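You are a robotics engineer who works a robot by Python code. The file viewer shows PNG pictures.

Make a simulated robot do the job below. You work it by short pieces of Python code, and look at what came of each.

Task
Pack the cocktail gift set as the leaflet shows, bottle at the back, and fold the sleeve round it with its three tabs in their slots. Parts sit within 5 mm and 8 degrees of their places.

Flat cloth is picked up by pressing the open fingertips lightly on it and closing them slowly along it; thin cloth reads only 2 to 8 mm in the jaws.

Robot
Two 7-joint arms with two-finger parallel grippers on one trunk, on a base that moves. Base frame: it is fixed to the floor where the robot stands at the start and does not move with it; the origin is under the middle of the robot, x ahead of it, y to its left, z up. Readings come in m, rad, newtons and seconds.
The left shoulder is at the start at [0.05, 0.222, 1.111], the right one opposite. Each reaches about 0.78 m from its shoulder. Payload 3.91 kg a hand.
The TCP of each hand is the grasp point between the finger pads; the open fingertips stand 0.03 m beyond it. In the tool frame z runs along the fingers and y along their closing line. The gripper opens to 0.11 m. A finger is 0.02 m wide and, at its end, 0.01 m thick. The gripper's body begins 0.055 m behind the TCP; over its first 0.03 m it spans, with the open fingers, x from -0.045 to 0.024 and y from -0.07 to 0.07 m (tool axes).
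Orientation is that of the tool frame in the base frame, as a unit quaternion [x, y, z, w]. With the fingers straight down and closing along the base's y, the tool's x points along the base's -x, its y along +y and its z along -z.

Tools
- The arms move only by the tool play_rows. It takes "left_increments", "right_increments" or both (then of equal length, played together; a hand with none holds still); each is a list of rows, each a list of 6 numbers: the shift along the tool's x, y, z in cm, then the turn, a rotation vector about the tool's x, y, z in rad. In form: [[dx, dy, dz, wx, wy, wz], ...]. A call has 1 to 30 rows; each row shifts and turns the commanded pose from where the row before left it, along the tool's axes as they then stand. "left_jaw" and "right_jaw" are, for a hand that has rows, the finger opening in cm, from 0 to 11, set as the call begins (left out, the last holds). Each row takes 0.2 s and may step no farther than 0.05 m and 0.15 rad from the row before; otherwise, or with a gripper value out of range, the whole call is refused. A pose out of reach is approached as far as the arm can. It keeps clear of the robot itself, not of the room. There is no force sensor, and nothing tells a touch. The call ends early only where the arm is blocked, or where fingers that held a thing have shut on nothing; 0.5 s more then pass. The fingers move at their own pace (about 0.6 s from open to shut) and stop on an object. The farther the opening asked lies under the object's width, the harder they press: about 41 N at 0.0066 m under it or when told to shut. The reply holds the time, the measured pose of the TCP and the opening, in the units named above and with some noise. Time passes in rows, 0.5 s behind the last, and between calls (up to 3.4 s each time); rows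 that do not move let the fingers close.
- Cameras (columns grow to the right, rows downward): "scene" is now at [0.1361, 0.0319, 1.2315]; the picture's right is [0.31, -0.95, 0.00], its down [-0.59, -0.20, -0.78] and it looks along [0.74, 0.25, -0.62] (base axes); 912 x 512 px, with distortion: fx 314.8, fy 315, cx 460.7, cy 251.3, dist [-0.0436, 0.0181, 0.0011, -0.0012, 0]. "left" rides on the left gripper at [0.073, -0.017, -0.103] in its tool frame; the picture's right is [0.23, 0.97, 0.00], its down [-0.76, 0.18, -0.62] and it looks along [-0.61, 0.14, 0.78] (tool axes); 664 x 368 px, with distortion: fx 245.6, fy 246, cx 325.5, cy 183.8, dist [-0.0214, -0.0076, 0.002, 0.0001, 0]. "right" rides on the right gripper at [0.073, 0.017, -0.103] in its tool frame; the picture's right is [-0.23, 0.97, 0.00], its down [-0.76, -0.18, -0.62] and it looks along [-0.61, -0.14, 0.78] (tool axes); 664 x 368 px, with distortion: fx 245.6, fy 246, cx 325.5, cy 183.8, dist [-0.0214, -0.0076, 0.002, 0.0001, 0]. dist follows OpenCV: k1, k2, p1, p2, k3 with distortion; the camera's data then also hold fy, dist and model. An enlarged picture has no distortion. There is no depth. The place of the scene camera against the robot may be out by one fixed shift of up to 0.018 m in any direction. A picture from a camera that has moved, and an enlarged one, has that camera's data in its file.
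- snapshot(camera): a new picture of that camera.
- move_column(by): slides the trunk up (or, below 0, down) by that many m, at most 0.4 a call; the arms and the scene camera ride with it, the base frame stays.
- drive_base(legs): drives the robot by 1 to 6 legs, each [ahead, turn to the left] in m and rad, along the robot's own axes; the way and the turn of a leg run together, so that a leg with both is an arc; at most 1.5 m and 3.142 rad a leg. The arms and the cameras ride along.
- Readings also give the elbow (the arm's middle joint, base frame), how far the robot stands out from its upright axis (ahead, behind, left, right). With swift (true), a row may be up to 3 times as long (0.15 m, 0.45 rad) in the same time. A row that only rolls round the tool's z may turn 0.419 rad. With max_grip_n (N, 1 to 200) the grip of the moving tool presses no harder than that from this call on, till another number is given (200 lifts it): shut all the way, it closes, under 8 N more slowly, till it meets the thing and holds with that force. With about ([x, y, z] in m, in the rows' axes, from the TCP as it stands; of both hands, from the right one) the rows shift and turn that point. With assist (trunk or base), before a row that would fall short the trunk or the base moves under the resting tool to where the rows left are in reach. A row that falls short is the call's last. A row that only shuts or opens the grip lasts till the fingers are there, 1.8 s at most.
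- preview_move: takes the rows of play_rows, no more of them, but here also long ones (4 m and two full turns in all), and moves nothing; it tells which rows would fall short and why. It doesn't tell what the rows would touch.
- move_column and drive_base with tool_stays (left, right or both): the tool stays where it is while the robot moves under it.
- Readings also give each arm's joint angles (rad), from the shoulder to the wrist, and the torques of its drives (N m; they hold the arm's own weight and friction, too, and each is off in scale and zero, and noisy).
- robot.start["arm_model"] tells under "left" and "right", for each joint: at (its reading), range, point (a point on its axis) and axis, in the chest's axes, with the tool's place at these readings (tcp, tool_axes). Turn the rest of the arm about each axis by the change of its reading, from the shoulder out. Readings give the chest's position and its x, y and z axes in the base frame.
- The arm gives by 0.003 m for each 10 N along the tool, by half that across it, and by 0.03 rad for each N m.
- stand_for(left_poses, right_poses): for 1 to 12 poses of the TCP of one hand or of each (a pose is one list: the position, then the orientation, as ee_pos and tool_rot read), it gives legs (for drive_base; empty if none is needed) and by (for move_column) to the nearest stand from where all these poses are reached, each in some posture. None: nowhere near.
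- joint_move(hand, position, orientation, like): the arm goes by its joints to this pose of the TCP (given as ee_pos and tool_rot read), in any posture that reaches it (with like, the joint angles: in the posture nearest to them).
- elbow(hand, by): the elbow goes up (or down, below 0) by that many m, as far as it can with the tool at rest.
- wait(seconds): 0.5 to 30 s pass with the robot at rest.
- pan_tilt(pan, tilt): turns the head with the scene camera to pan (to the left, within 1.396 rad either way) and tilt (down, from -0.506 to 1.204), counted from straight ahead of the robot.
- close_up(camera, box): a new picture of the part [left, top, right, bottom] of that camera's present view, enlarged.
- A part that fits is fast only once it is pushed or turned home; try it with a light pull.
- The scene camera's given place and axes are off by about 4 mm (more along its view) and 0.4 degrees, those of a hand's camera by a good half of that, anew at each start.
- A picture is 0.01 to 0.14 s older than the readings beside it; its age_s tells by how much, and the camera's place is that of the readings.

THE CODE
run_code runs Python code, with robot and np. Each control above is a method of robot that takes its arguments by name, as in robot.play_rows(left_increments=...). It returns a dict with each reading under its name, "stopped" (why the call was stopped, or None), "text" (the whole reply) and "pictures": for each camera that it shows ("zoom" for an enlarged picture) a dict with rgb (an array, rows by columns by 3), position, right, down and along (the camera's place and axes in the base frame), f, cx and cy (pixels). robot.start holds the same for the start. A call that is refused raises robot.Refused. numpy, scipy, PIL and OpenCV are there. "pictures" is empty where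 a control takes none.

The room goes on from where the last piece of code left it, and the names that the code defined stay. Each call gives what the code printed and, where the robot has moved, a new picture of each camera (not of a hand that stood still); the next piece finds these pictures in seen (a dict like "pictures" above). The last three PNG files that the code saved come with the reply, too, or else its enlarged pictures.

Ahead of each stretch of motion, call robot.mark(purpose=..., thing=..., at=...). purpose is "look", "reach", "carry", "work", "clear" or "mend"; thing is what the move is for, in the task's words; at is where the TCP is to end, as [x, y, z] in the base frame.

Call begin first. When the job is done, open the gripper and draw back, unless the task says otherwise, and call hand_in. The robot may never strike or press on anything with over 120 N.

Request:
begin()

```text
The code runs in /workdir/runs/start0.
t: 0.0
left_ee_pos: [0.381, 0.3817, 1.1453]
left_tool_rot: [-0.001, 1.0, 0.0, 0.0]
left_opening: 0.1099
left_joint angles: [-0.213, 2.203, 0.464, 1.634, 2.203, -1.698, 0.323]
left_joint torques: [5.25, 5.85, 4.29, -2.91, -0.01, 0.04, 0.06]
left_elbow: [0.1036, 0.4563, 1.285]
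right_ee_pos: [0.3404, -0.0284, 1.1551]
right_tool_rot: [0.001, 1.0, 0.0, -0.001]
right_opening: 0.1098
right_joint angles: [1.95, 0.293, -1.203, 1.682, -1.121, 1.97, -1.588]
right_joint torques: [10.44, 0.46, 4.54, -1.36, -0.06, -0.1, -0.08]
right_elbow: [0.3155, -0.2919, 1.2228]
trunk travel left (down, up): [-0.353, 0.129]
robot x, y, heading: [-0.0003, 0.001, 0.0]
stands out: [0.426, 0.293, 0.528, 0.353]
chest position: [0.0001, 0.0, 1.1114]
chest axes: [[1.0, 0.0, 0.0], [0.0, 1.0, 0.0], [0.0, 0.0, 1.0]]
head pan, tilt: [0.319, 0.668]
at 0 s; pictures: scene, right, left
```

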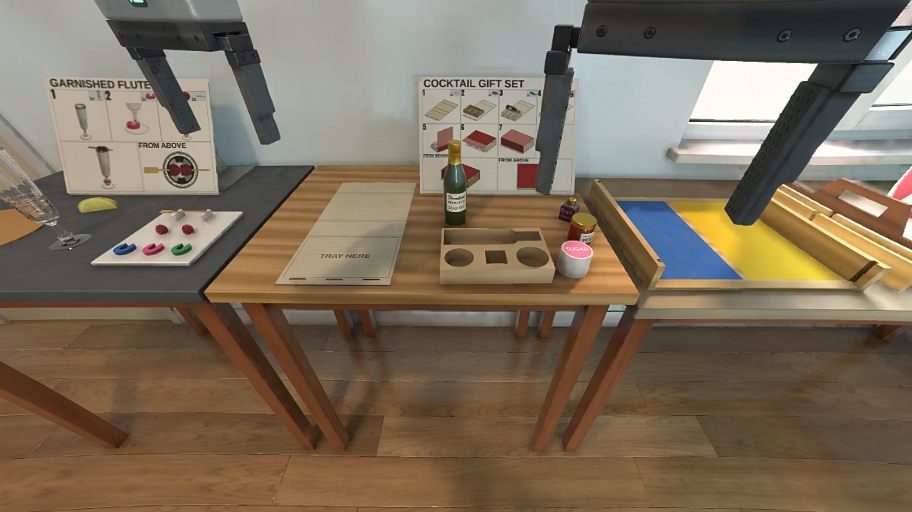

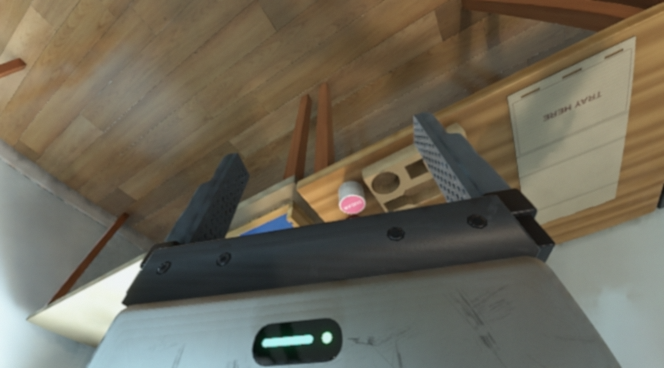

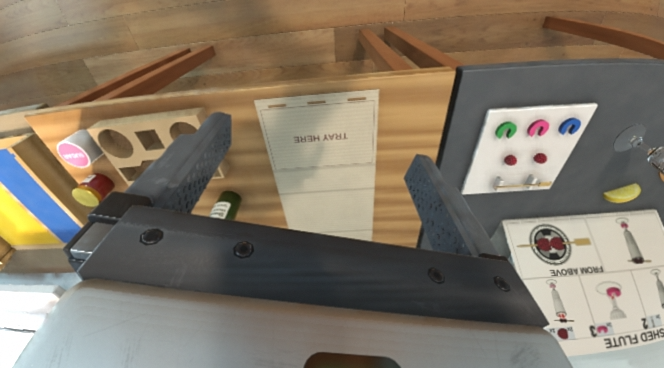

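```python
print(robot.start.keys())
for k,v in robot.start['pictures'].items():
    print(k,{a:b for a,b in v.items() if a!='rgb'})
print(robot.start['arm_model'])
r=robot.close_up(camera='scene',box=[410,70,590,200])
print(r['text'])
r=robot.close_up(camera='scene',box=[420,130,620,300])
r=robot.close_up(camera='scene',box=[260,170,440,300])
```

```text
dict_keys(['stopped', 'text', 't', 'left_ee_pos', 'left_tool_rot', 'left_opening', 'left_joint angles', 'left_joint torques', 'left_elbow', 'right_ee_pos', 'right_tool_rot', 'right_opening', 'right_joint angles', 'right_joint torques', 'right_elbow', 'trunk travel left (down, up)', 'robot x, y, heading', 'stands out', 'chest position', 'chest axes', 'head pan, tilt', 'pictures', 'arm_model'])
scene {'position': array([0.1361, 0.0319, 1.2315]), 'right': array([ 0.3148, -0.9492,  0.    ]), 'down': array([-0.5882, -0.1951, -0.7849]), 'along': array([ 0.7449,  0.2471, -0.6197]), 'f': 314.8, 'cx': 460.7, 'cy': 251.3, 'fy': 315.0, 'dist': array([-0.0436,  0.0181,  0.0011, -0.0012,  0.    ]), 'model': 'radial', 'age_s': 0.055}
right {'position': array([ 0.2648, -0.0105,  1.2591]), 'right': array([0.2285, 0.9736, 0.0014]), 'down': array([ 0.7612, -0.1795,  0.6232]), 'along': array([ 0.607 , -0.1414, -0.782 ]), 'f': 245.6, 'cx': 325.5, 'cy': 183.8, 'fy': 246.0, 'dist': array([-0.0214, -0.0076,  0.002 ,  0.0001,  0.    ]), 'model': 'radial', 'age_s': 0.05}
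left {'position': array([0.3072, 0.3655, 1.248 ]), 'right': array([-2.281e-01,  9.736e-01, -8.000e-04]), 'down': array([0.761 , 0.1788, 0.6237]), 'along': array([ 0.6074,  0.1417, -0.7817]), 'f': 245.6, 'cx': 325.5, 'cy': 183.8, 'fy': 246.0, 'dist': array([-0.0214, -0.0076,  0.002 ,  0.0001,  0.    ]), 'model': 'radial', 'age_s': 0.039}
{'left': {'at': [-0.21241, 2.20278, 0.46373, 1.63398, 2.2033, -1.69821, 0.32358], 'range': [[-1.15192, 2.96706], [-0.40143, 2.56563], [-2.56563, 2.56563], [0.03491, 2.51327], [-2.86234, 2.86234], [-2.00713, 2.00713], [-3.00197, 3.00197]], 'point': [[0.05, 0.1578, 0.0], [0.05, 0.2222, 0.0], [0.0611, 0.2943, 0.0516], [0.1061, 0.4571, 0.1751], [0.1965, 0.4438, 0.1986], [0.3807, 0.3822, 0.2236], [0.3807, 0.3823, 0.1686]], 'axis': [[0.0, -1.0, 0.0], [0.9775, 0.0, -0.2109], [-0.1246, -0.8068, -0.5775], [0.285, 0.5284, -0.7997], [-0.9406, 0.3146, -0.1274], [-0.3171, -0.9484, -0.0005], [-0.0005, -0.0003, 1.0]], 'slides': [False, False, False, False, False, False, False], 'tcp': [0.3808, 0.3823, 0.0336], 'tool_axes': [[-1.0, -0.001, -0.0005], [-0.001, 1.0, 0.0003], [0.0005, 0.0003, -1.0]]}, 'right': {'at': [1.94918, 0.29269, -1.20306, 1.68267, -1.12085, 1.97135, -1.5879], 'range': [[-1.15192, 2.96706], [-0.40143, 2.56563], [-2.56563, 2.56563], [0.03491, 2.51327], [-2.86234, 2.86234], [-2.00713, 2.00713], [-3.00197, 3.00197]], 'point': [[0.05, -0.1578, 0.0], [0.05, -0.2222, 0.0], [0.1294, -0.248, 0.0316], [0.3171, -0.2902, 0.1139], [0.3367, -0.2092, 0.158], [0.3401, -0.029, 0.2346], [0.3401, -0.0289, 0.1796]], 'axis': [[0.0, -1.0, 0.0], [0.3694, 0.0, -0.9293], [0.8898, -0.2885, 0.3537], [-0.4411, -0.3442, 0.8289], [0.0174, 0.9201, 0.3913], [-0.9998, 0.0187, 0.0004], [-0.0004, 0.0015, -1.0]], 'slides': [False, False, False, False, False, False, False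], 'tcp': [0.34, -0.0287, 0.0446], 'tool_axes': [[-1.0, 0.0016, 0.0004], [0.0016, 1.0, 0.0015], [-0.0004, 0.0015, -1.0]]}}
3.84 times; it has an f, cx and cy of its own
at 0 s; pictures: 002_zoom.png, 003_zoom.png, 004_zoom.png
```

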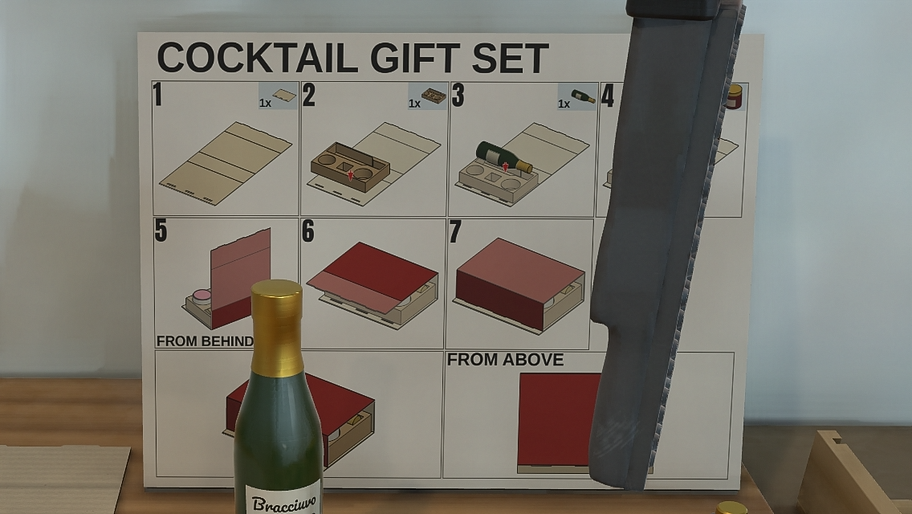

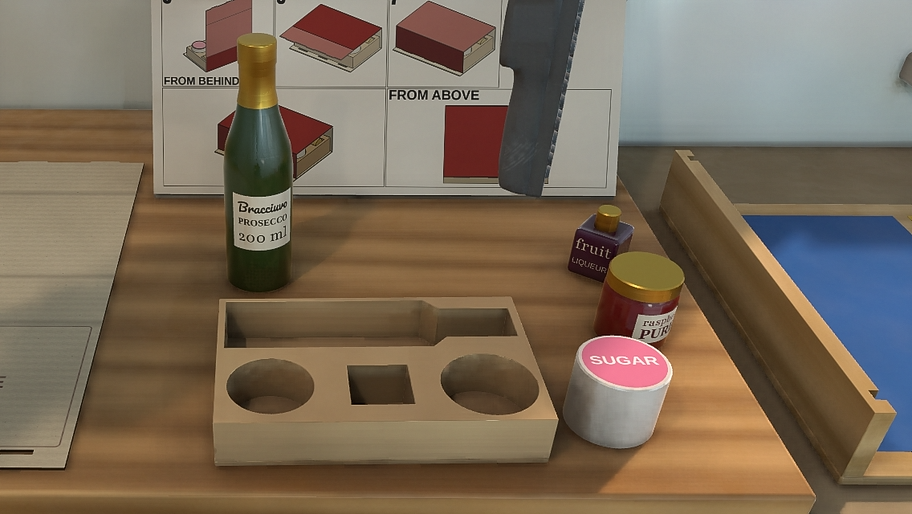

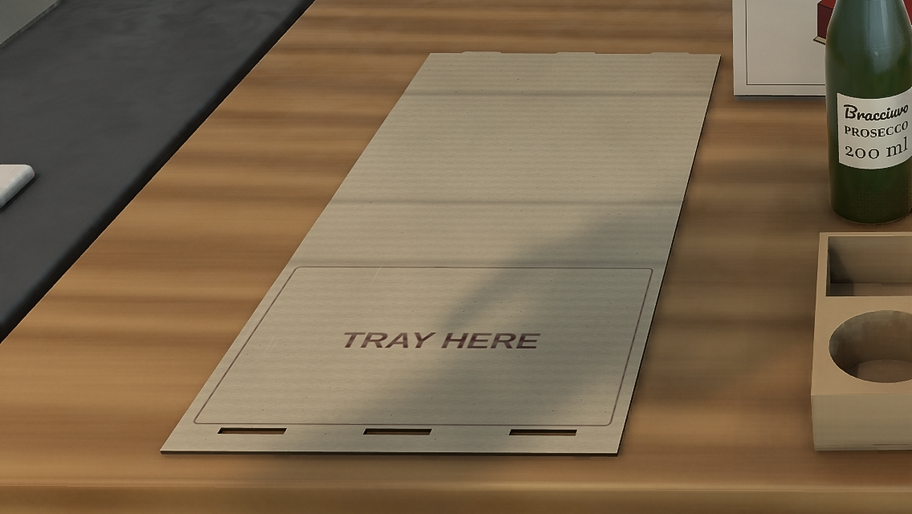

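```python
r=robot.close_up(camera='scene',box=[418,86,503,126])
r=robot.close_up(camera='scene',box=[495,86,580,126])
r=robot.close_up(camera='scene',box=[418,120,548,195])
```

```text
at 0 s; pictures: 005_zoom.png, 006_zoom.png, 007_zoom.png
```

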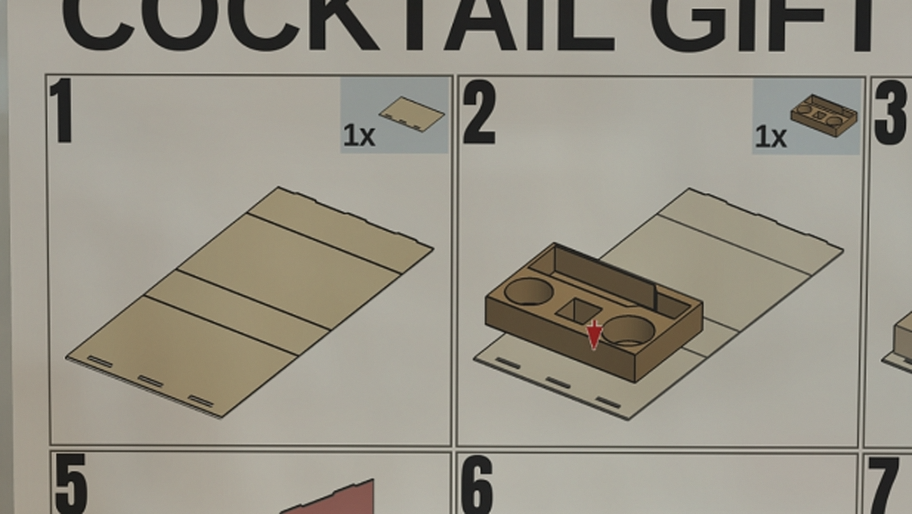

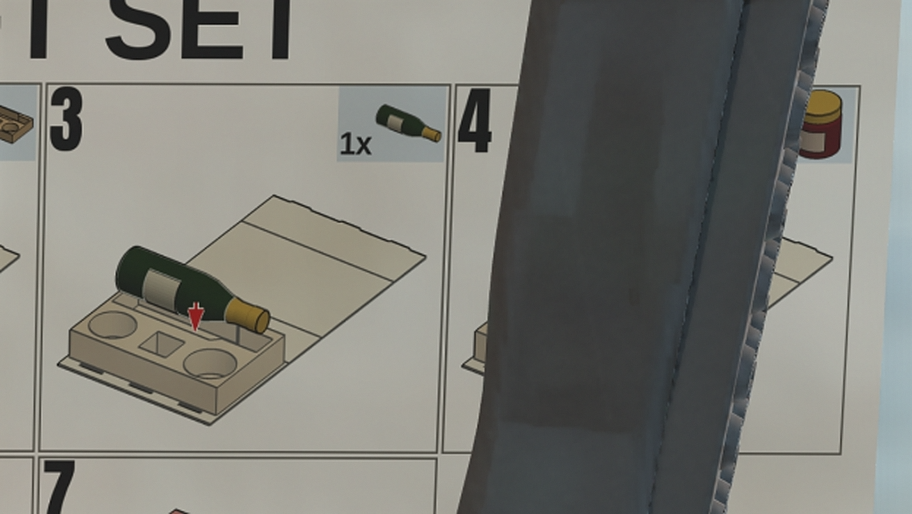

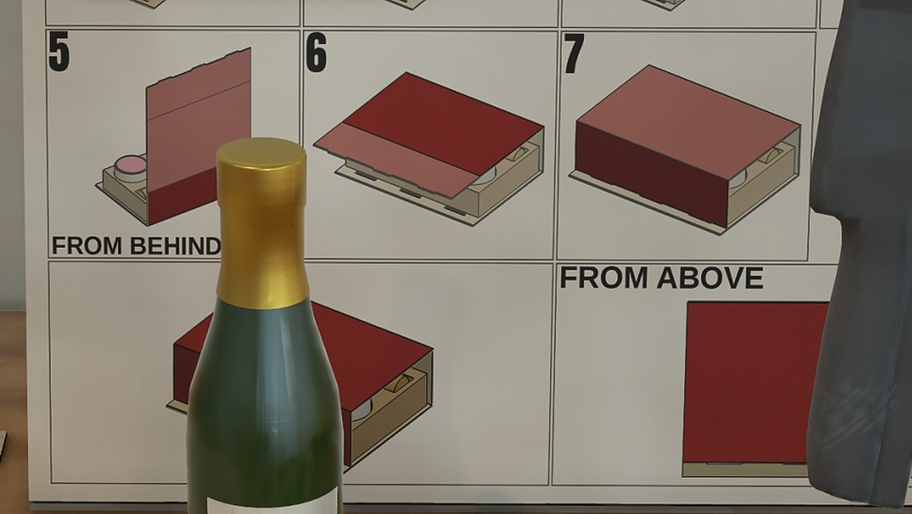

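```python
import cv2
from PIL import Image
from scipy.spatial.transform import Rotation as Rot
np.set_printoptions(precision=4,suppress=True,linewidth=160)
def ray(c,u,v):
    fx=c['f'];fy=c.get('fy',fx)
    if c.get('dist') is not None and np.any(np.array(c['dist'])!=0):
        K=np.array([[fx,0,c['cx']],[0,fy,c['cy']],[0,0,1.]])
        p=cv2.undistortPointsIter(np.array([[[u,v]]],float),K,np.array(c['dist'],float),None,None,(3,50,1e-9))[0,0]
    else: p=[(u-c['cx'])/fx,(v-c['cy'])/fy]
    d=p[0]*np.array(c['right'])+p[1]*np.array(c['down'])+np.array(c['along'])
    return np.array(c['position'],float),d/np.linalg.norm(d)
def proj(c,P):
    q=np.array(P,float)-c['position']
    x=q@c['right']/(q@c['along']);y=q@c['down']/(q@c['along'])
    if c.get('dist') is not None:
        k1,k2,p1,p2,k3=c['dist'];r2=x*x+y*y;s=1+k1*r2+k2*r2*r2+k3*r2**3
        x,y=x*s+2*p1*x*y+p2*(r2+2*x*x),y*s+p1*(r2+2*y*y)+2*p2*x*y
    return np.array([c['cx']+c['f']*x,c['cy']+c.get('fy',c['f'])*y]).T
def onz(c,u,v,z):
    o,d=ray(c,u,v);return o+d*(z-o[2])/d[2]
def tri(obs):
    A=np.zeros((3,3));b=np.zeros(3);rs=[ray(*o) for o in obs]
    for o,d in rs:
        M=np.eye(3)-np.outer(d,d);A+=M;b+=M@o
    P=np.linalg.solve(A,b)
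    return P,[round(float(np.linalg.norm(np.cross(P-o,d)))*1000,1) for o,d in rs]
def zoom(cam,box):
    return robot.close_up(camera=cam,box=[int(x) for x in box])['pictures']['zoom']
S0=robot.start['pictures']
zs=zoom('scene',[260,170,440,300]);zl=zoom('left',[220,75,420,245]);zr=zoom('right',[470,25,660,250])
for z in (zs,zl,zr): print({a:b for a,b in z.items() if a!='rgb'},z['rgb'].shape)
```

```text
{'position': array([0.1361, 0.0319, 1.2315]), 'right': array([ 0.3148, -0.9492,  0.    ]), 'down': array([-0.5882, -0.1951, -0.7849]), 'along': array([ 0.7449,  0.2471, -0.6197]), 'f': 1225.7, 'cx': 892.8, 'cy': 322.2, 'age_s': 0.055} (514, 912, 3)
{'position': array([0.3072, 0.3655, 1.248 ]), 'right': array([-0.2281,  0.9736, -0.0008]), 'down': array([0.761 , 0.1788, 0.6237]), 'along': array([ 0.6074,  0.1417, -0.7817]), 'f': 530.6, 'cx': 344.1, 'cy': 237.7, 'age_s': 0.039} (370, 664, 3)
{'position': array([ 0.2648, -0.0105,  1.2591]), 'right': array([0.2285, 0.9736, 0.0014]), 'down': array([ 0.7612, -0.1795,  0.6232]), 'along': array([ 0.607 , -0.1414, -0.782 ]), 'f': 352.8, 'cx': 51.4, 'cy': 267.7, 'age_s': 0.05} (370, 664, 3)
at 0 s; pictures: 008_zoom.png, 009_zoom.png, 010_zoom.png
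```

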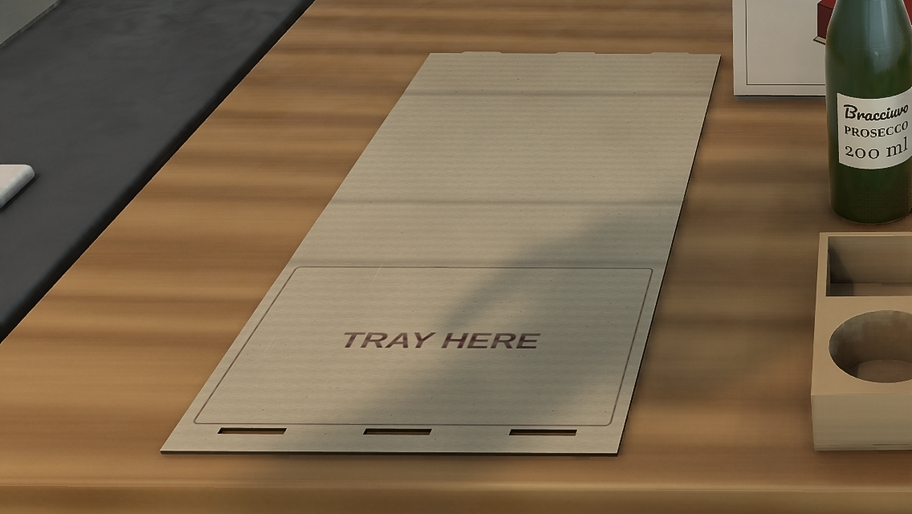

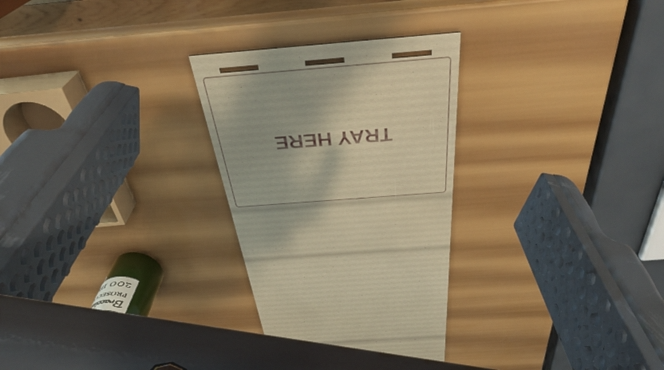

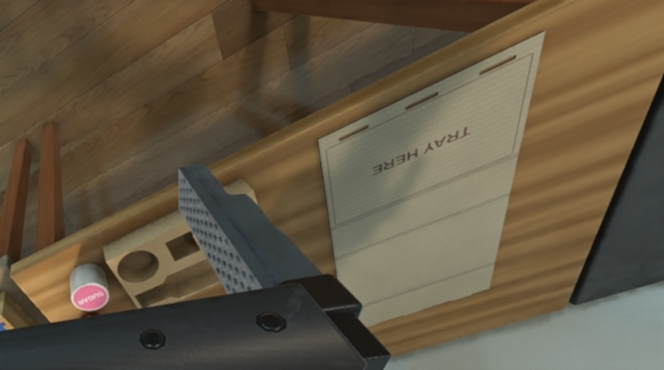

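```python
pts={'FL':[(161,451),(460.5,32.5),(545,31.5)],'FR':[(617.5,453),(189.5,56),(319,139)],
's1':[(252,431.3),(412,54),(498,64.5)],'s2':[(397.5,432),(325,61.5),(422,100.7)],'s3':[(543,432.7),(239,69),(354,133)]}
for k,(a,b,c) in pts.items():
    print(k,tri([(zs,*a),(zl,*b),(zr,*c)]),tri([(zl,*b),(zr,*c)]),tri([(zs,*a),(zl,*b)]))
print(tri([(zs,430,53),(zr,490,288)]))
```

```text
FL (array([0.4173, 0.4826, 0.8261]), [5.2, 1.8, 5.4]) (array([0.4189, 0.4865, 0.8153]), [0.5, 0.5]) (array([0.4146, 0.4805, 0.8348]), [1.3, 1.3])
FR (array([0.4825, 0.2789, 0.8276]), [5.0, 0.9, 5.0]) (array([0.4844, 0.2782, 0.8199]), [0.6, 0.6]) (array([0.4802, 0.2804, 0.8341]), [1.1, 1.1])
s1 (array([0.4411, 0.451 , 0.8266]), [5.4, 1.3, 5.6]) (array([0.4431, 0.454 , 0.8162]), [0.3, 0.3]) (array([0.4385, 0.4496, 0.835 ]), [1.1, 1.1])
s2 (array([0.4627, 0.385 , 0.8268]), [5.2, 1.1, 5.3]) (array([0.4648, 0.3861, 0.8177]), [0.3, 0.3]) (array([0.4599, 0.3848, 0.8346]), [1.1, 1.1])
s3 (array([0.4841, 0.3187, 0.8276]), [5.0, 0.8, 5.1]) (array([0.4863, 0.3183, 0.8197]), [0.4, 0.4]) (array([0.4812, 0.3196, 0.8347]), [0.8, 0.8])
(array([0.8044, 0.6031, 0.8326]), [4.0, 4.0])
at 0 s; pictures: none, as the robot has not moved
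```

```python
z1=zoom('scene',[160,90,300,160]);z2=zoom('scene',[510,150,590,205]);z3=zoom('scene',[700,170,800,235])
st=robot.start
def pose(r,h): return np.array(r[h+'_ee_pos']),Rot.from_quat(r[h+'_tool_rot']).as_matrix()
for h,zz in (('left',[z1]),('right',[z2,z3])):
    p,R=pose(st,h)
    for z in zz:
      for sy in (1,-1):
        print(h,sy,[proj(z,p+R@np.array([sx*.01,sy*yy,.03])).round(0) for sx in(1,-1) for yy in (.055,.065)])
```

```text
left 1 [array([165., 351.]), array([124., 345.]), array([272., 316.]), array([232., 310.])]
left -1 [array([661., 422.]), array([710., 429.]), array([755., 381.]), array([802., 387.])]
right 1 [array([541., 529.]), array([401., 507.]), array([561., 406.]), array([431., 386.])]
right -1 [array([2328.,  809.]), array([2518.,  839.]), array([2217.,  647.]), array([2390.,  673.])]
right 1 [array([-1056.,   301.]), array([-1172.,   283.]), array([-1038.,   198.]), array([-1147.,   182.])]
right -1 [array([436., 535.]), array([595., 559.]), array([343., 400.]), array([488., 421.])]
at 0 s; pictures: 011_zoom.png, 012_zoom.png, 013_zoom.png
```

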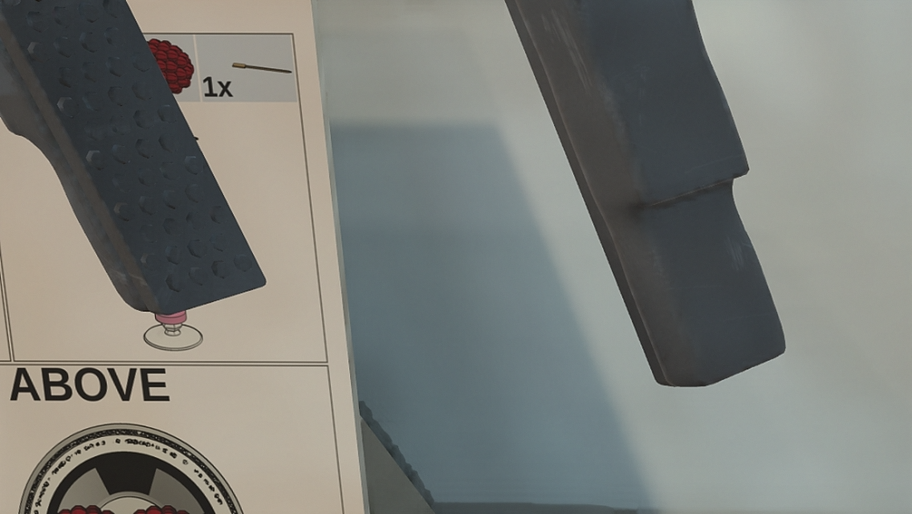

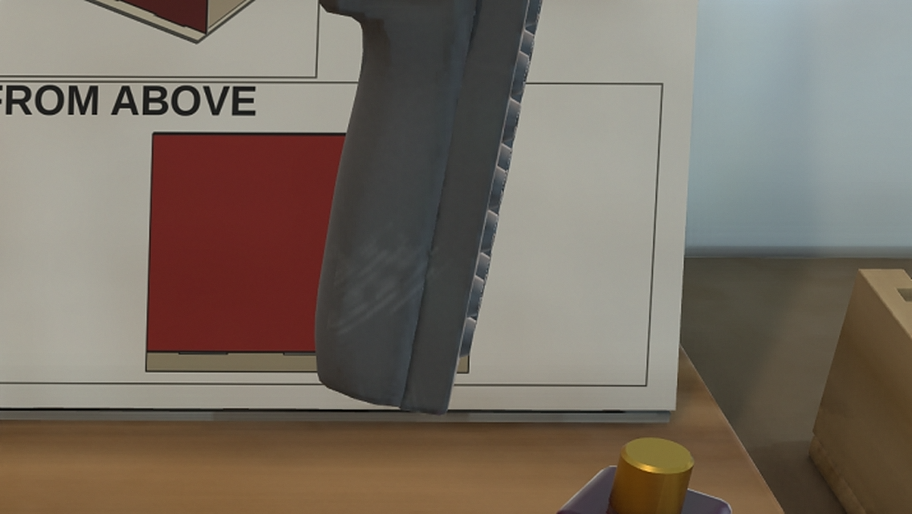

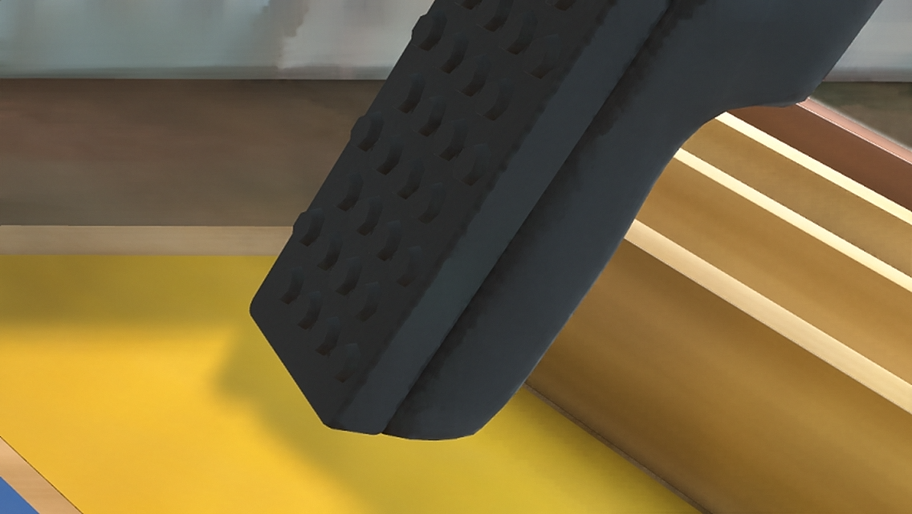

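```python
from scipy.optimize import least_squares
def corr(c,e):
    # e: shift (cam axes) and rotvec (cam axes)
    B=np.array([c['right'],c['down'],c['along']]).T
    U,_,Vt=np.linalg.svd(B);B=U@Vt
    B2=B@Rot.from_rotvec(e[3:6]).as_matrix()
    d=dict(c);d['position']=np.array(c['position'])+B@e[:3];d['right'],d['down'],d['along']=B2.T
    return d
pl,Rl=pose(st,'left');pr,Rr=pose(st,'right')
known=[(z1,(162,314),pl+Rl@[.01,.055,.03]),(z1,(267,286),pl+Rl@[-.01,.055,.03]),(z1,(659,385),pl+Rl@[.01,-.055,.03]),
(z2,(447,414),pr+Rr@[.01,.055,.03]),(z3,(329,429),pr+Rr@[.01,-.055,.03]),(z3,(248,308),pr+Rr@[-.01,-.055,.03])]
def perp(c,uv,P):
    o,d=ray(c,*uv);return np.cross(P-o,d)
keys=list(pts)
def res(x):
    es,el,er=x[:6],x[6:12],x[12:18];zt=x[18];P=x[19:].reshape(-1,2);out=[]
    for c,uv,Q in known: out+=list(perp(corr(c,es),uv,Q)/.001)
    for k,p in zip(keys,P):
        Q=np.r_[p,zt]
        for c,e,uv in zip((zs,zl,zr),(es,el,er),pts[k]): out+=list(perp(corr(c,e),uv,Q)/.0007)
    out+=list(es[:3]/.012)+list(es[3:]/.005)+list(el[:3]/.002)+list(el[3:]/.004)+list(er[:3]/.002)+list(er[3:]/.004)
    return np.array(out)
x0=np.r_[np.zeros(18),.82,np.array([tri([(zl,*pts[k][1]),(zr,*pts[k][2])])[0][:2] for k in keys]).ravel()]
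s=least_squares(res,x0);x=s.x
print(x[:6],x[6:12],x[12:18],x[18],x[19:].reshape(-1,2),s.cost)
print(np.sqrt(np.diag(np.linalg.inv(s.jac.T@s.jac)))[:21])
E={'scene':x[:6].copy(),'left':x[6:12].copy(),'right':x[12:18].copy()}
print(corr(zs,E['scene'])['position']-zs['position'])
zt=zoom('scene',[430,215,565,292]);zb=zoom('scene',[410,132,510,232]);zp=zoom('scene',[530,190,630,285])
```

```text
[ 0.005   0.0087 -0.0041  0.0022 -0.0012  0.0004] [ 0.0001 -0.0009  0.0012  0.0009  0.      0.0009] [-0.0003  0.0005 -0.0014  0.0014  0.0035  0.0013] 0.8225772386286163 [[0.4162 0.484 ]
 [0.4826 0.2792]
 [0.4404 0.4524]
 [0.4623 0.3859]
 [0.4841 0.3193]] 4.76516828236523
[0.0015 0.0011 0.001  0.0038 0.0034 0.002  0.0018 0.0016 0.0016 0.0035 0.0036 0.0033 0.0016 0.0016 0.0017 0.0033 0.0027 0.0028 0.0032 0.0021 0.0034]
[-0.0066 -0.0075 -0.0043]
at 0 s; pictures: 014_zoom.png, 015_zoom.png, 016_zoom.png
```

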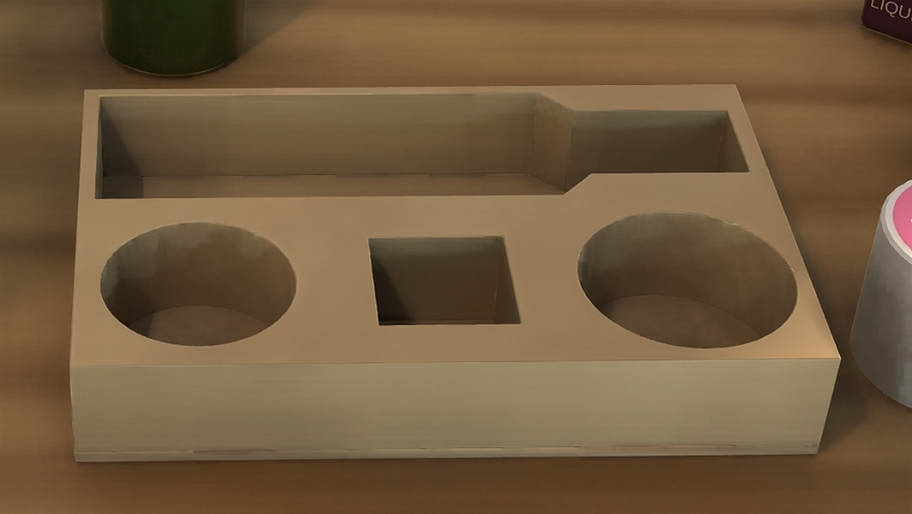

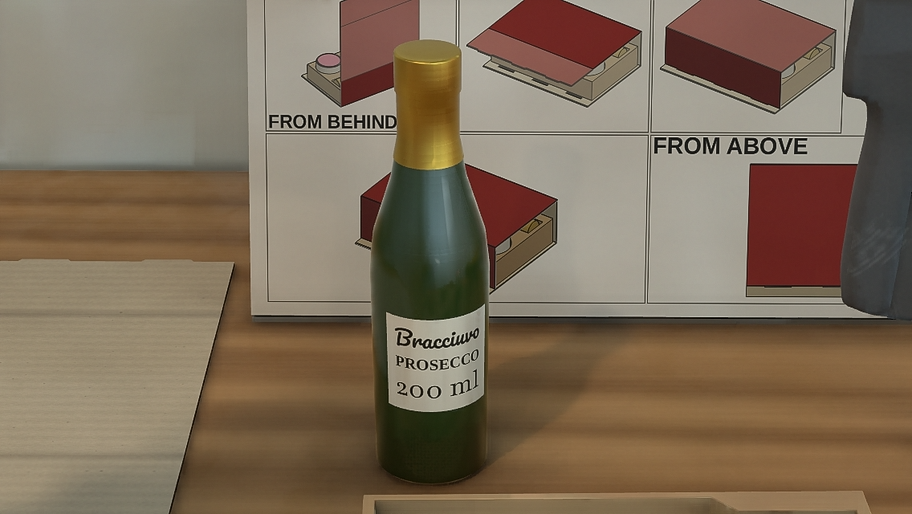

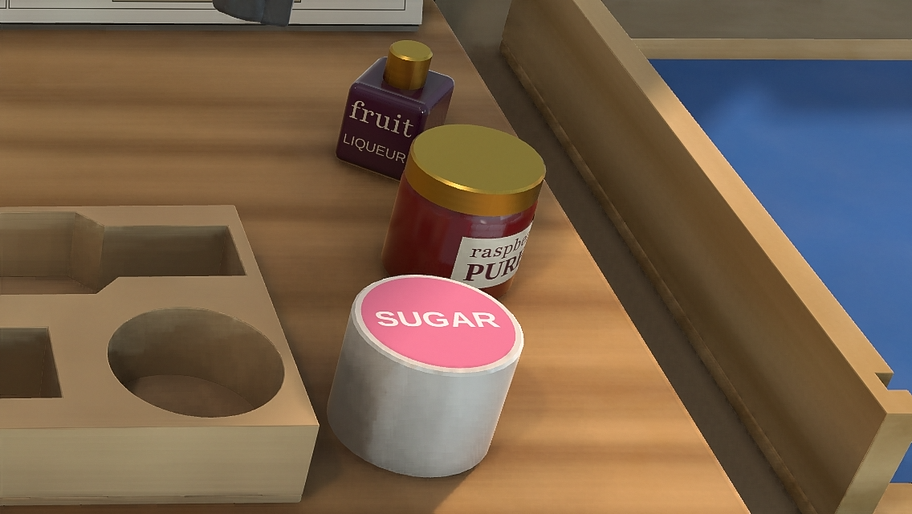

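```python
cs,ct,cb,cp=[corr(z,E['scene']) for z in (zs,zt,zb,zp)]
c0=corr(S0['scene'],E['scene'])
ZS=.8226;ZT=.82
FL=onz(cs,161,451,ZS);FR=onz(cs,617.5,453,ZS);BL=onz(cs,430,53,ZS);BR=onz(cs,720.5,54.5,ZS)
O=(FL+FR)/2;d=(BL+BR)/2-O;th=np.arctan2(d[1],d[0]);print(O,th,np.arctan2((FR-FL)[0],-(FR-FL)[1]))
RT=Rot.from_euler('z',th).as_matrix();O0=np.r_[O[:2],0]
T=lambda P:(np.array(P)-O0)@RT
for n,uv in dict(FL=(161,451),FR=(617.5,453),BL=(430,53),BR=(720.5,54.5),c1L=(288,262),c1R=(666,263.5),c2L=(329,201),c2R=(683,202.5),c3L=(403,93),c3R=(711,94.5),oFL=(193,423),oFR=(610,425),oBL=(297,266.5),oBR=(653,268.5),s1a=(217,434),s1b=(287,428.5),s2a=(363,435),s2b=(432,429),s3a=(509,435.5),s3b=(577,430),t1a=(463,51.5),t1b=(501,51.5),t2a=(557,52),t2b=(595,52),t3a=(651,52.5),t3b=(688,52.5)).items():
    print(n,T(onz(cs,*uv,ZS)))
print('tray bottom',T(onz(ct,75,462,ZT)),T(onz(ct,818,453,ZT)))
for h in (.034,.036,.038,.04):
    print(h,[T(onz(ct,*uv,ZT+h))[:2] for uv in [(70,366),(840,358),(737,84.5),(84.5,90)]])
print('table',[T(onz(c0,*uv,ZT))[:2] for uv in [(205,291),(638,293),(316,166),(577,195),(419,195)]])
print('robot',T([0,0,0]))
```

```text
[0.4494 0.3813 0.8226] 0.3165656778777839 0.31367359240904136
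FL [0.0003 0.1078 0.8226]
FR [-0.0003 -0.1078  0.8226]
BL [0.4219 0.108  0.8226]
BR [ 0.4199 -0.108   0.8226]
c1L [0.1542 0.1083 0.8226]
c1R [ 0.1533 -0.1076  0.8226]
c2L [0.2186 0.1085 0.8226]
c2R [ 0.2175 -0.1083  0.8226]
c3L [0.3589 0.1079 0.8226]
c3R [ 0.3571 -0.1085  0.8226]
oFL [0.0197 0.1015 0.8226]
oFR [ 0.0189 -0.1007  0.8226]
oBL [0.1498 0.1014 0.8226]
oBR [ 0.1484 -0.101   0.8226]
s1a [0.012  0.0865 0.8226]
s1b [0.016  0.0544 0.8226]
s2a [0.0115 0.0162 0.8226]
s2b [ 0.0158 -0.0155  0.8226]
s3a [ 0.0114 -0.0537  0.8226]
s3b [ 0.0154 -0.0855  0.8226]
t1a [0.4244 0.0842 0.8226]
t1b [0.4245 0.0559 0.8226]
t2a [0.4238 0.014  0.8226]
t2b [ 0.4238 -0.0142  0.8226]
t3a [ 0.4231 -0.056   0.8226]
t3b [ 0.4231 -0.0834  0.8226]
tray bottom [ 0.0041 -0.1999  0.82  ] [ 0.0084 -0.4074  0.82  ]
0.034 [array([ 0.006 , -0.1999]), array([ 0.0099, -0.4076]), array([ 0.1421, -0.4054]), array([ 0.1384, -0.197 ])]
0.036 [array([ 0.0037, -0.2001]), array([ 0.0076, -0.4067]), array([ 0.1391, -0.4045]), array([ 0.1354, -0.1972])]
0.038 [array([ 0.0014, -0.2003]), array([ 0.0053, -0.4058]), array([ 0.1361, -0.4037]), array([ 0.1324, -0.1974])]
0.04 [array([-0.0008, -0.2005]), array([ 0.0031, -0.4049]), array([ 0.1331, -0.4028]), array([ 0.1295, -0.1977])]
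table [array([-0.0158,  0.2322]), array([-0.0179, -0.559 ]), array([0.5507, 0.2354]), array([ 0.3535, -0.5543]), array([ 0.3502, -0.1225])]
robot [-0.5457 -0.2225  0.    ]
at 0 s; pictures: none, as the robot has not moved
```

```python
za=zoom('scene',[345,262,405,296]);zb2=zoom('scene',[375,175,435,209]);zc=zoom('scene',[370,205,440,245])
print(T(tri([(cs,430,53),(corr(zr,E['right']),490,288)])[0]))
```

```text
[0.4119 0.1041 0.828 ]
at 0 s; pictures: 017_zoom.png, 018_zoom.png, 019_zoom.png
```

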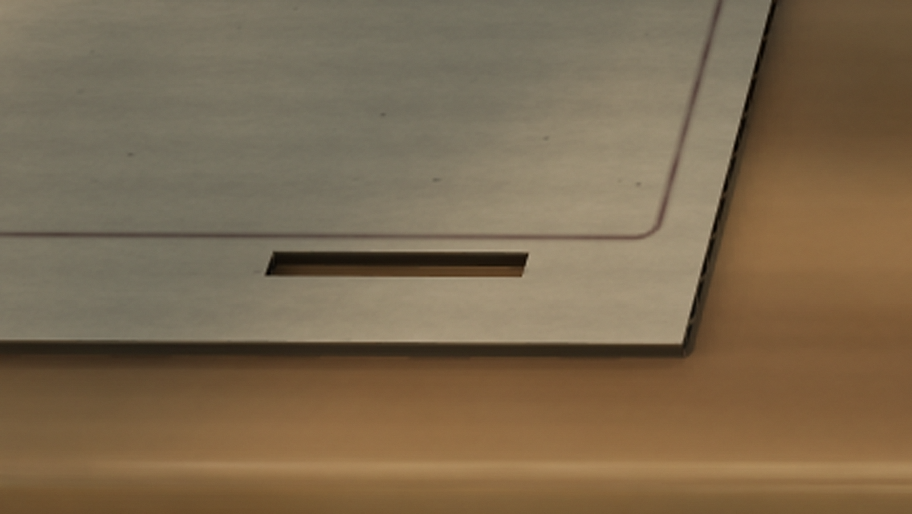

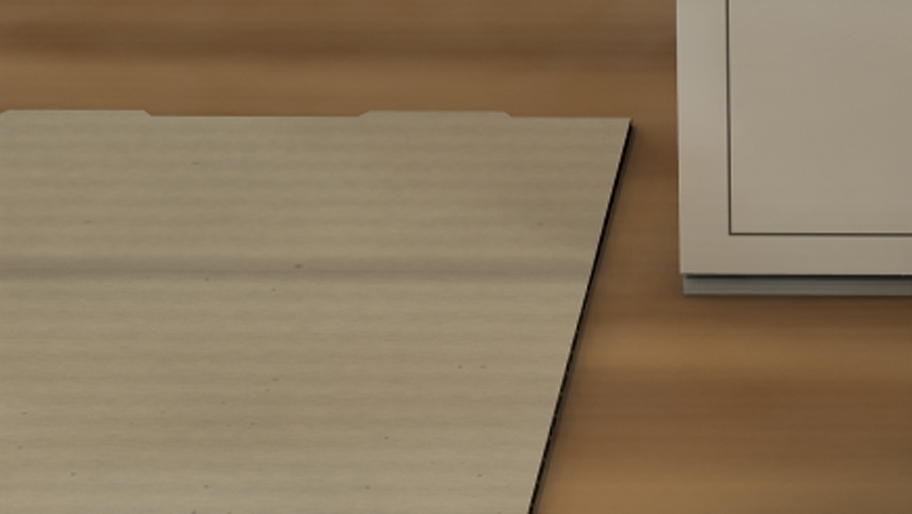

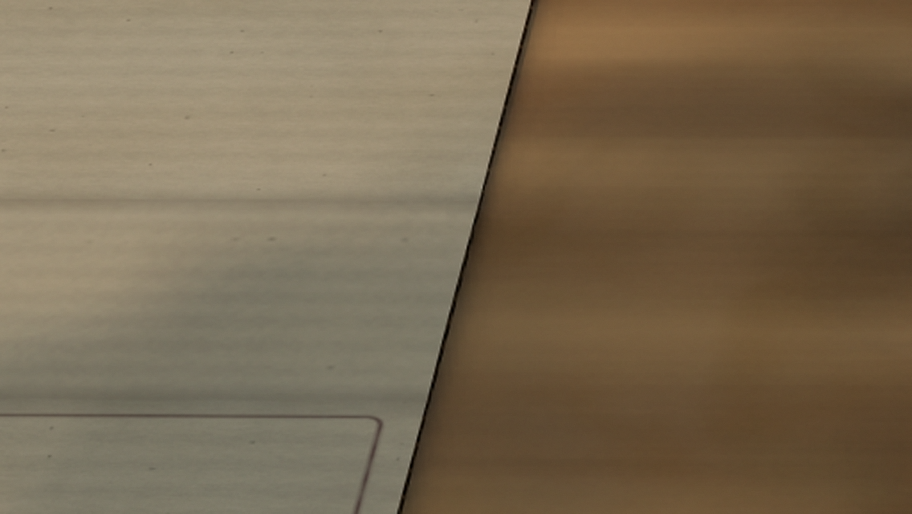

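```python
def circ_fit(c,uvs,z):
    P=np.array([T(onz(c,*uv,z))[:2] for uv in uvs])
    A=np.c_[2*P,np.ones(len(P))];b=(P**2).sum(1);s=np.linalg.lstsq(A,b,rcond=None)[0]
    r=np.sqrt(s[2]+s[0]**2+s[1]**2);return s[:2],round(r,4),round(float(np.std(np.linalg.norm(P-s[:2],axis=1))),4)
print('bottle base',circ_fit(ct,[(101,35),(112,57),(140,71),(175,76),(210,71),(238,55),(246,35)],ZT+.002))
for h in (.18,.19,.2): print('top',h,circ_fit(cb,[(394,52),(427,40),(461,52),(427,64)],ZT+h))
print('sugar base',circ_fit(cp,[(329,415),(345,447),(380,469),(425,477),(465,471),(487,452)],ZT+.001))
for h in (.046,.05,.054): print('sugar',h,circ_fit(cp,[(352,310),(375,283),(420,274),(480,289),(523,338),(505,367),(455,375),(390,357)],ZT+h))
for h in (.05,.054,.058): print('jar',h,circ_fit(cp,[(410,150),(430,129),(470,124),(520,139),(546,170),(530,190),(490,193),(440,181)],ZT+h))
print('liq',T(onz(cp,336,158,ZT)),T(onz(cp,400,181,ZT)),[T(onz(cp,410,50,ZT+h)) for h in(.055,.06)])
H=ZT+.036
print('pockets',circ_fit(ct,[(100,285),(130,240),(200,222),(270,240),(296,285),(265,329),(195,346),(125,328)],H),circ_fit(ct,[(578,270),(600,229),(670,212),(750,232),(798,290),(775,333),(710,348),(620,323)],H))
print('sq',[T(onz(ct,*uv,H))[:2] for uv in [(369,238),(504,236),(521,323),(378,325)]])
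print('trough',[T(onz(ct,*uv,H))[:2] for uv in [(100,97),(540,93),(574,110),(729,110),(749,172),(591,174),(563,194),(95,199)]])
AM=st['arm_model']
def fk(h,q,full=False):
    m=AM[h];R=np.eye(3);t=np.zeros(3);ps=[];ax=[]
    for i in range(7):
        a=np.array(m['axis'][i]);a=a/np.linalg.norm(a);p=np.array(m['point'][i])
        ps.append(R@p+t);ax.append(R@a)
        Ri=Rot.from_rotvec(a*(q[i]-m['at'][i])).as_matrix()
        t=R@(p-Ri@p)+t;R=R@Ri
    P=R@np.array(m['tcp'])+t;RR=R@np.array(m['tool_axes']).T
    return (P,RR,np.array(ps),np.array(ax)) if full else (P,RR)
for h in ('left','right'): print(h,fk(h,np.zeros(7),True))
```

```text
bottle base (array([ 0.2207, -0.2237]), np.float64(0.026), 0.0002)
top 0.18 (array([ 0.2486, -0.2234]), np.float64(0.0142), 0.0003)
top 0.19 (array([ 0.2194, -0.2241]), np.float64(0.0135), 0.0003)
top 0.2 (array([ 0.1902, -0.2248]), np.float64(0.0129), 0.0003)
sugar base (array([ 0.0475, -0.4548]), np.float64(0.0281), 0.0003)
sugar 0.046 (array([ 0.0505, -0.4563]), np.float64(0.0288), 0.0003)
sugar 0.05 (array([ 0.0453, -0.4539]), np.float64(0.0285), 0.0003)
sugar 0.054 (array([ 0.0401, -0.4515]), np.float64(0.0281), 0.0003)
jar 0.05 (array([ 0.1519, -0.5006]), np.float64(0.0258), 0.0004)
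jar 0.054 (array([ 0.1455, -0.4977]), np.float64(0.0255), 0.0004)
jar 0.058 (array([ 0.1392, -0.4947]), np.float64(0.0252), 0.0004)
liq [ 0.231  -0.4731  0.82  ] [ 0.2121 -0.4968  0.82  ] [array([ 0.2307, -0.4943,  0.875 ]), array([ 0.2215, -0.4907,  0.88  ])]
pockets (array([ 0.0394, -0.234 ]), np.float64(0.0276), 0.0003) (array([ 0.0419, -0.3718]), np.float64(0.0304), 0.0004)
sq [array([ 0.0595, -0.2831]), array([ 0.0606, -0.3221]), array([ 0.0218, -0.3227]), array([ 0.0209, -0.2835])]
trough [array([ 0.1315, -0.2023]), array([ 0.1341, -0.3413]), array([ 0.1247, -0.3508]), array([ 0.1248, -0.3993]), array([ 0.092, -0.399]), array([ 0.0909, -0.3514]), array([ 0.0808, -0.3418]), array([ 0.078 , -0.2033])]
left (array([ 0.05  ,  0.2223, -0.7757]), array([[-1.    ,  0.    , -0.0001],
       [ 0.    ,  1.    ,  0.0001],
       [ 0.0001,  0.0001, -1.    ]]), array([[ 0.05  ,  0.1578,  0.    ],
       [ 0.05  ,  0.2222,  0.    ],
       [ 0.05  ,  0.2222, -0.0894],
       [ 0.07  ,  0.2221, -0.2976],
       [ 0.05  ,  0.2222, -0.3898],
       [ 0.05  ,  0.2222, -0.5857],
       [ 0.0499,  0.2223, -0.6407]]), array([[ 0.    , -1.    ,  0.    ],
       [ 1.    ,  0.    , -0.0001],
       [ 0.0001, -0.0001,  1.    ],
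       [-0.    , -1.    , -0.0001],
       [ 0.0002, -0.0001,  1.    ],
       [-0.0001, -1.    , -0.0001],
       [ 0.0001, -0.0001,  1.    ]]))
right (array([ 0.0499, -0.2222, -0.7755]), array([[-1.    , -0.0001, -0.0001],
       [-0.0001,  1.    , -0.    ],
       [ 0.0001, -0.    , -1.    ]]), array([[ 0.05  , -0.1578,  0.    ],
       [ 0.05  , -0.2222,  0.    ],
       [ 0.05  , -0.2222, -0.0893],
       [ 0.07  , -0.2222, -0.2976],
       [ 0.0499, -0.2222, -0.3897],
       [ 0.05  , -0.2222, -0.5855],
       [ 0.0499, -0.2222, -0.6405]]), array([[ 0.    , -1.    ,  0.    ],
       [-1.    ,  0.    ,  0.    ],
       [-0.    ,  0.    , -1.    ],
       [ 0.    , -1.    , -0.    ],
       [-0.0001,  0.0001, -1.    ],
       [ 0.0001, -1.    , -0.    ],
       [-0.0001, -0.    , -1.    ]]))
at 0 s; pictures: none, as the robot has not moved
```

```python
robot.mark(purpose='look',thing='table with the gift set',at=list(st['right_ee_pos']))
r=robot.pan_tilt(pan=0.0,tilt=0.88)
print(r['text'])
print({a:b for a,b in r['pictures']['scene'].items() if a!='rgb'})
```

```text
t: 1.2
left_ee_pos: [0.381, 0.3817, 1.1453]
left_tool_rot: [-0.001, 1.0, 0.0, 0.0]
left_opening: 0.1099
left_joint angles: [-0.213, 2.203, 0.464, 1.634, 2.203, -1.698, 0.323]
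left_joint torques: [5.37, 5.7, 4.29, -2.99, 0.03, 0.04, 0.07]
left_elbow: [0.1036, 0.4563, 1.285]
right_ee_pos: [0.3404, -0.0284, 1.1552]
right_tool_rot: [0.001, 1.0, 0.0, -0.001]
right_opening: 0.1098
right_joint angles: [1.95, 0.293, -1.203, 1.682, -1.121, 1.97, -1.588]
right_joint torques: [10.49, 0.42, 4.61, -1.3, -0.08, -0.06, -0.04]
right_elbow: [0.3155, -0.2919, 1.2228]
trunk travel left (down, up): [-0.353, 0.129]
robot x, y, heading: [-0.0003, 0.001, 0.0]
stands out: [0.426, 0.293, 0.528, 0.353]
chest position: [0.0001, 0.0, 1.1114]
chest axes: [[1.0, 0.0, 0.0], [0.0, 1.0, 0.0], [0.0, 0.0, 1.0]]
head pan, tilt: [0.002, 0.88]
Traceback (most recent call last):
  File "code10", line 5, in <module>
    print({a:b for a,b in r['pictures']['scene'].items() if a!='rgb'})
                          ~~~~~~~~~~~~~^^^^^^^^^
KeyError: 'scene'
at 1 s; pictures: scene
```

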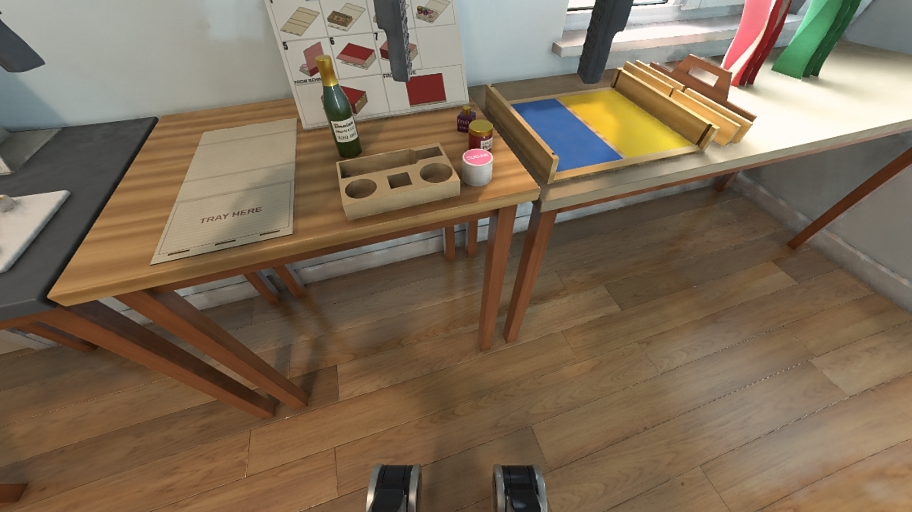

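```python
c1=seen['scene'];print({a:b for a,b in c1.items() if a!='rgb'})
print(onz(c1,372,465,.08),onz(c1,540,465,.08))
print('legs',T(onz(c1,300,407,0)),T(onz(c1,484,351,0)),T(onz(c1,268,417,0)))
z=zoom('scene',[400,0,465,36]);z=zoom('scene',[290,0,470,120]);zp2=zoom('scene',[420,95,530,195])
```

```text
{'position': array([0.129 , 0.0001, 1.2114]), 'right': array([ 0.0011, -1.    ,  0.    ]), 'down': array([-0.77  , -0.0008, -0.6381]), 'along': array([ 0.6381,  0.0007, -0.77  ]), 'f': 314.8, 'cx': 460.7, 'cy': 251.3, 'fy': 315.0, 'dist': array([-0.0436,  0.0181,  0.0011, -0.0012,  0.    ]), 'model': 'radial', 'age_s': 0.036}
[0.2292 0.2675 0.08  ] [ 0.2292 -0.2401  0.08  ]
legs [0.0217 0.1977 0.    ] [ 0.014  -0.5027  0.    ] [0.0217 0.3064 0.    ]
at 1 s; pictures: 022_zoom.png, 023_zoom.png, 024_zoom.png
```

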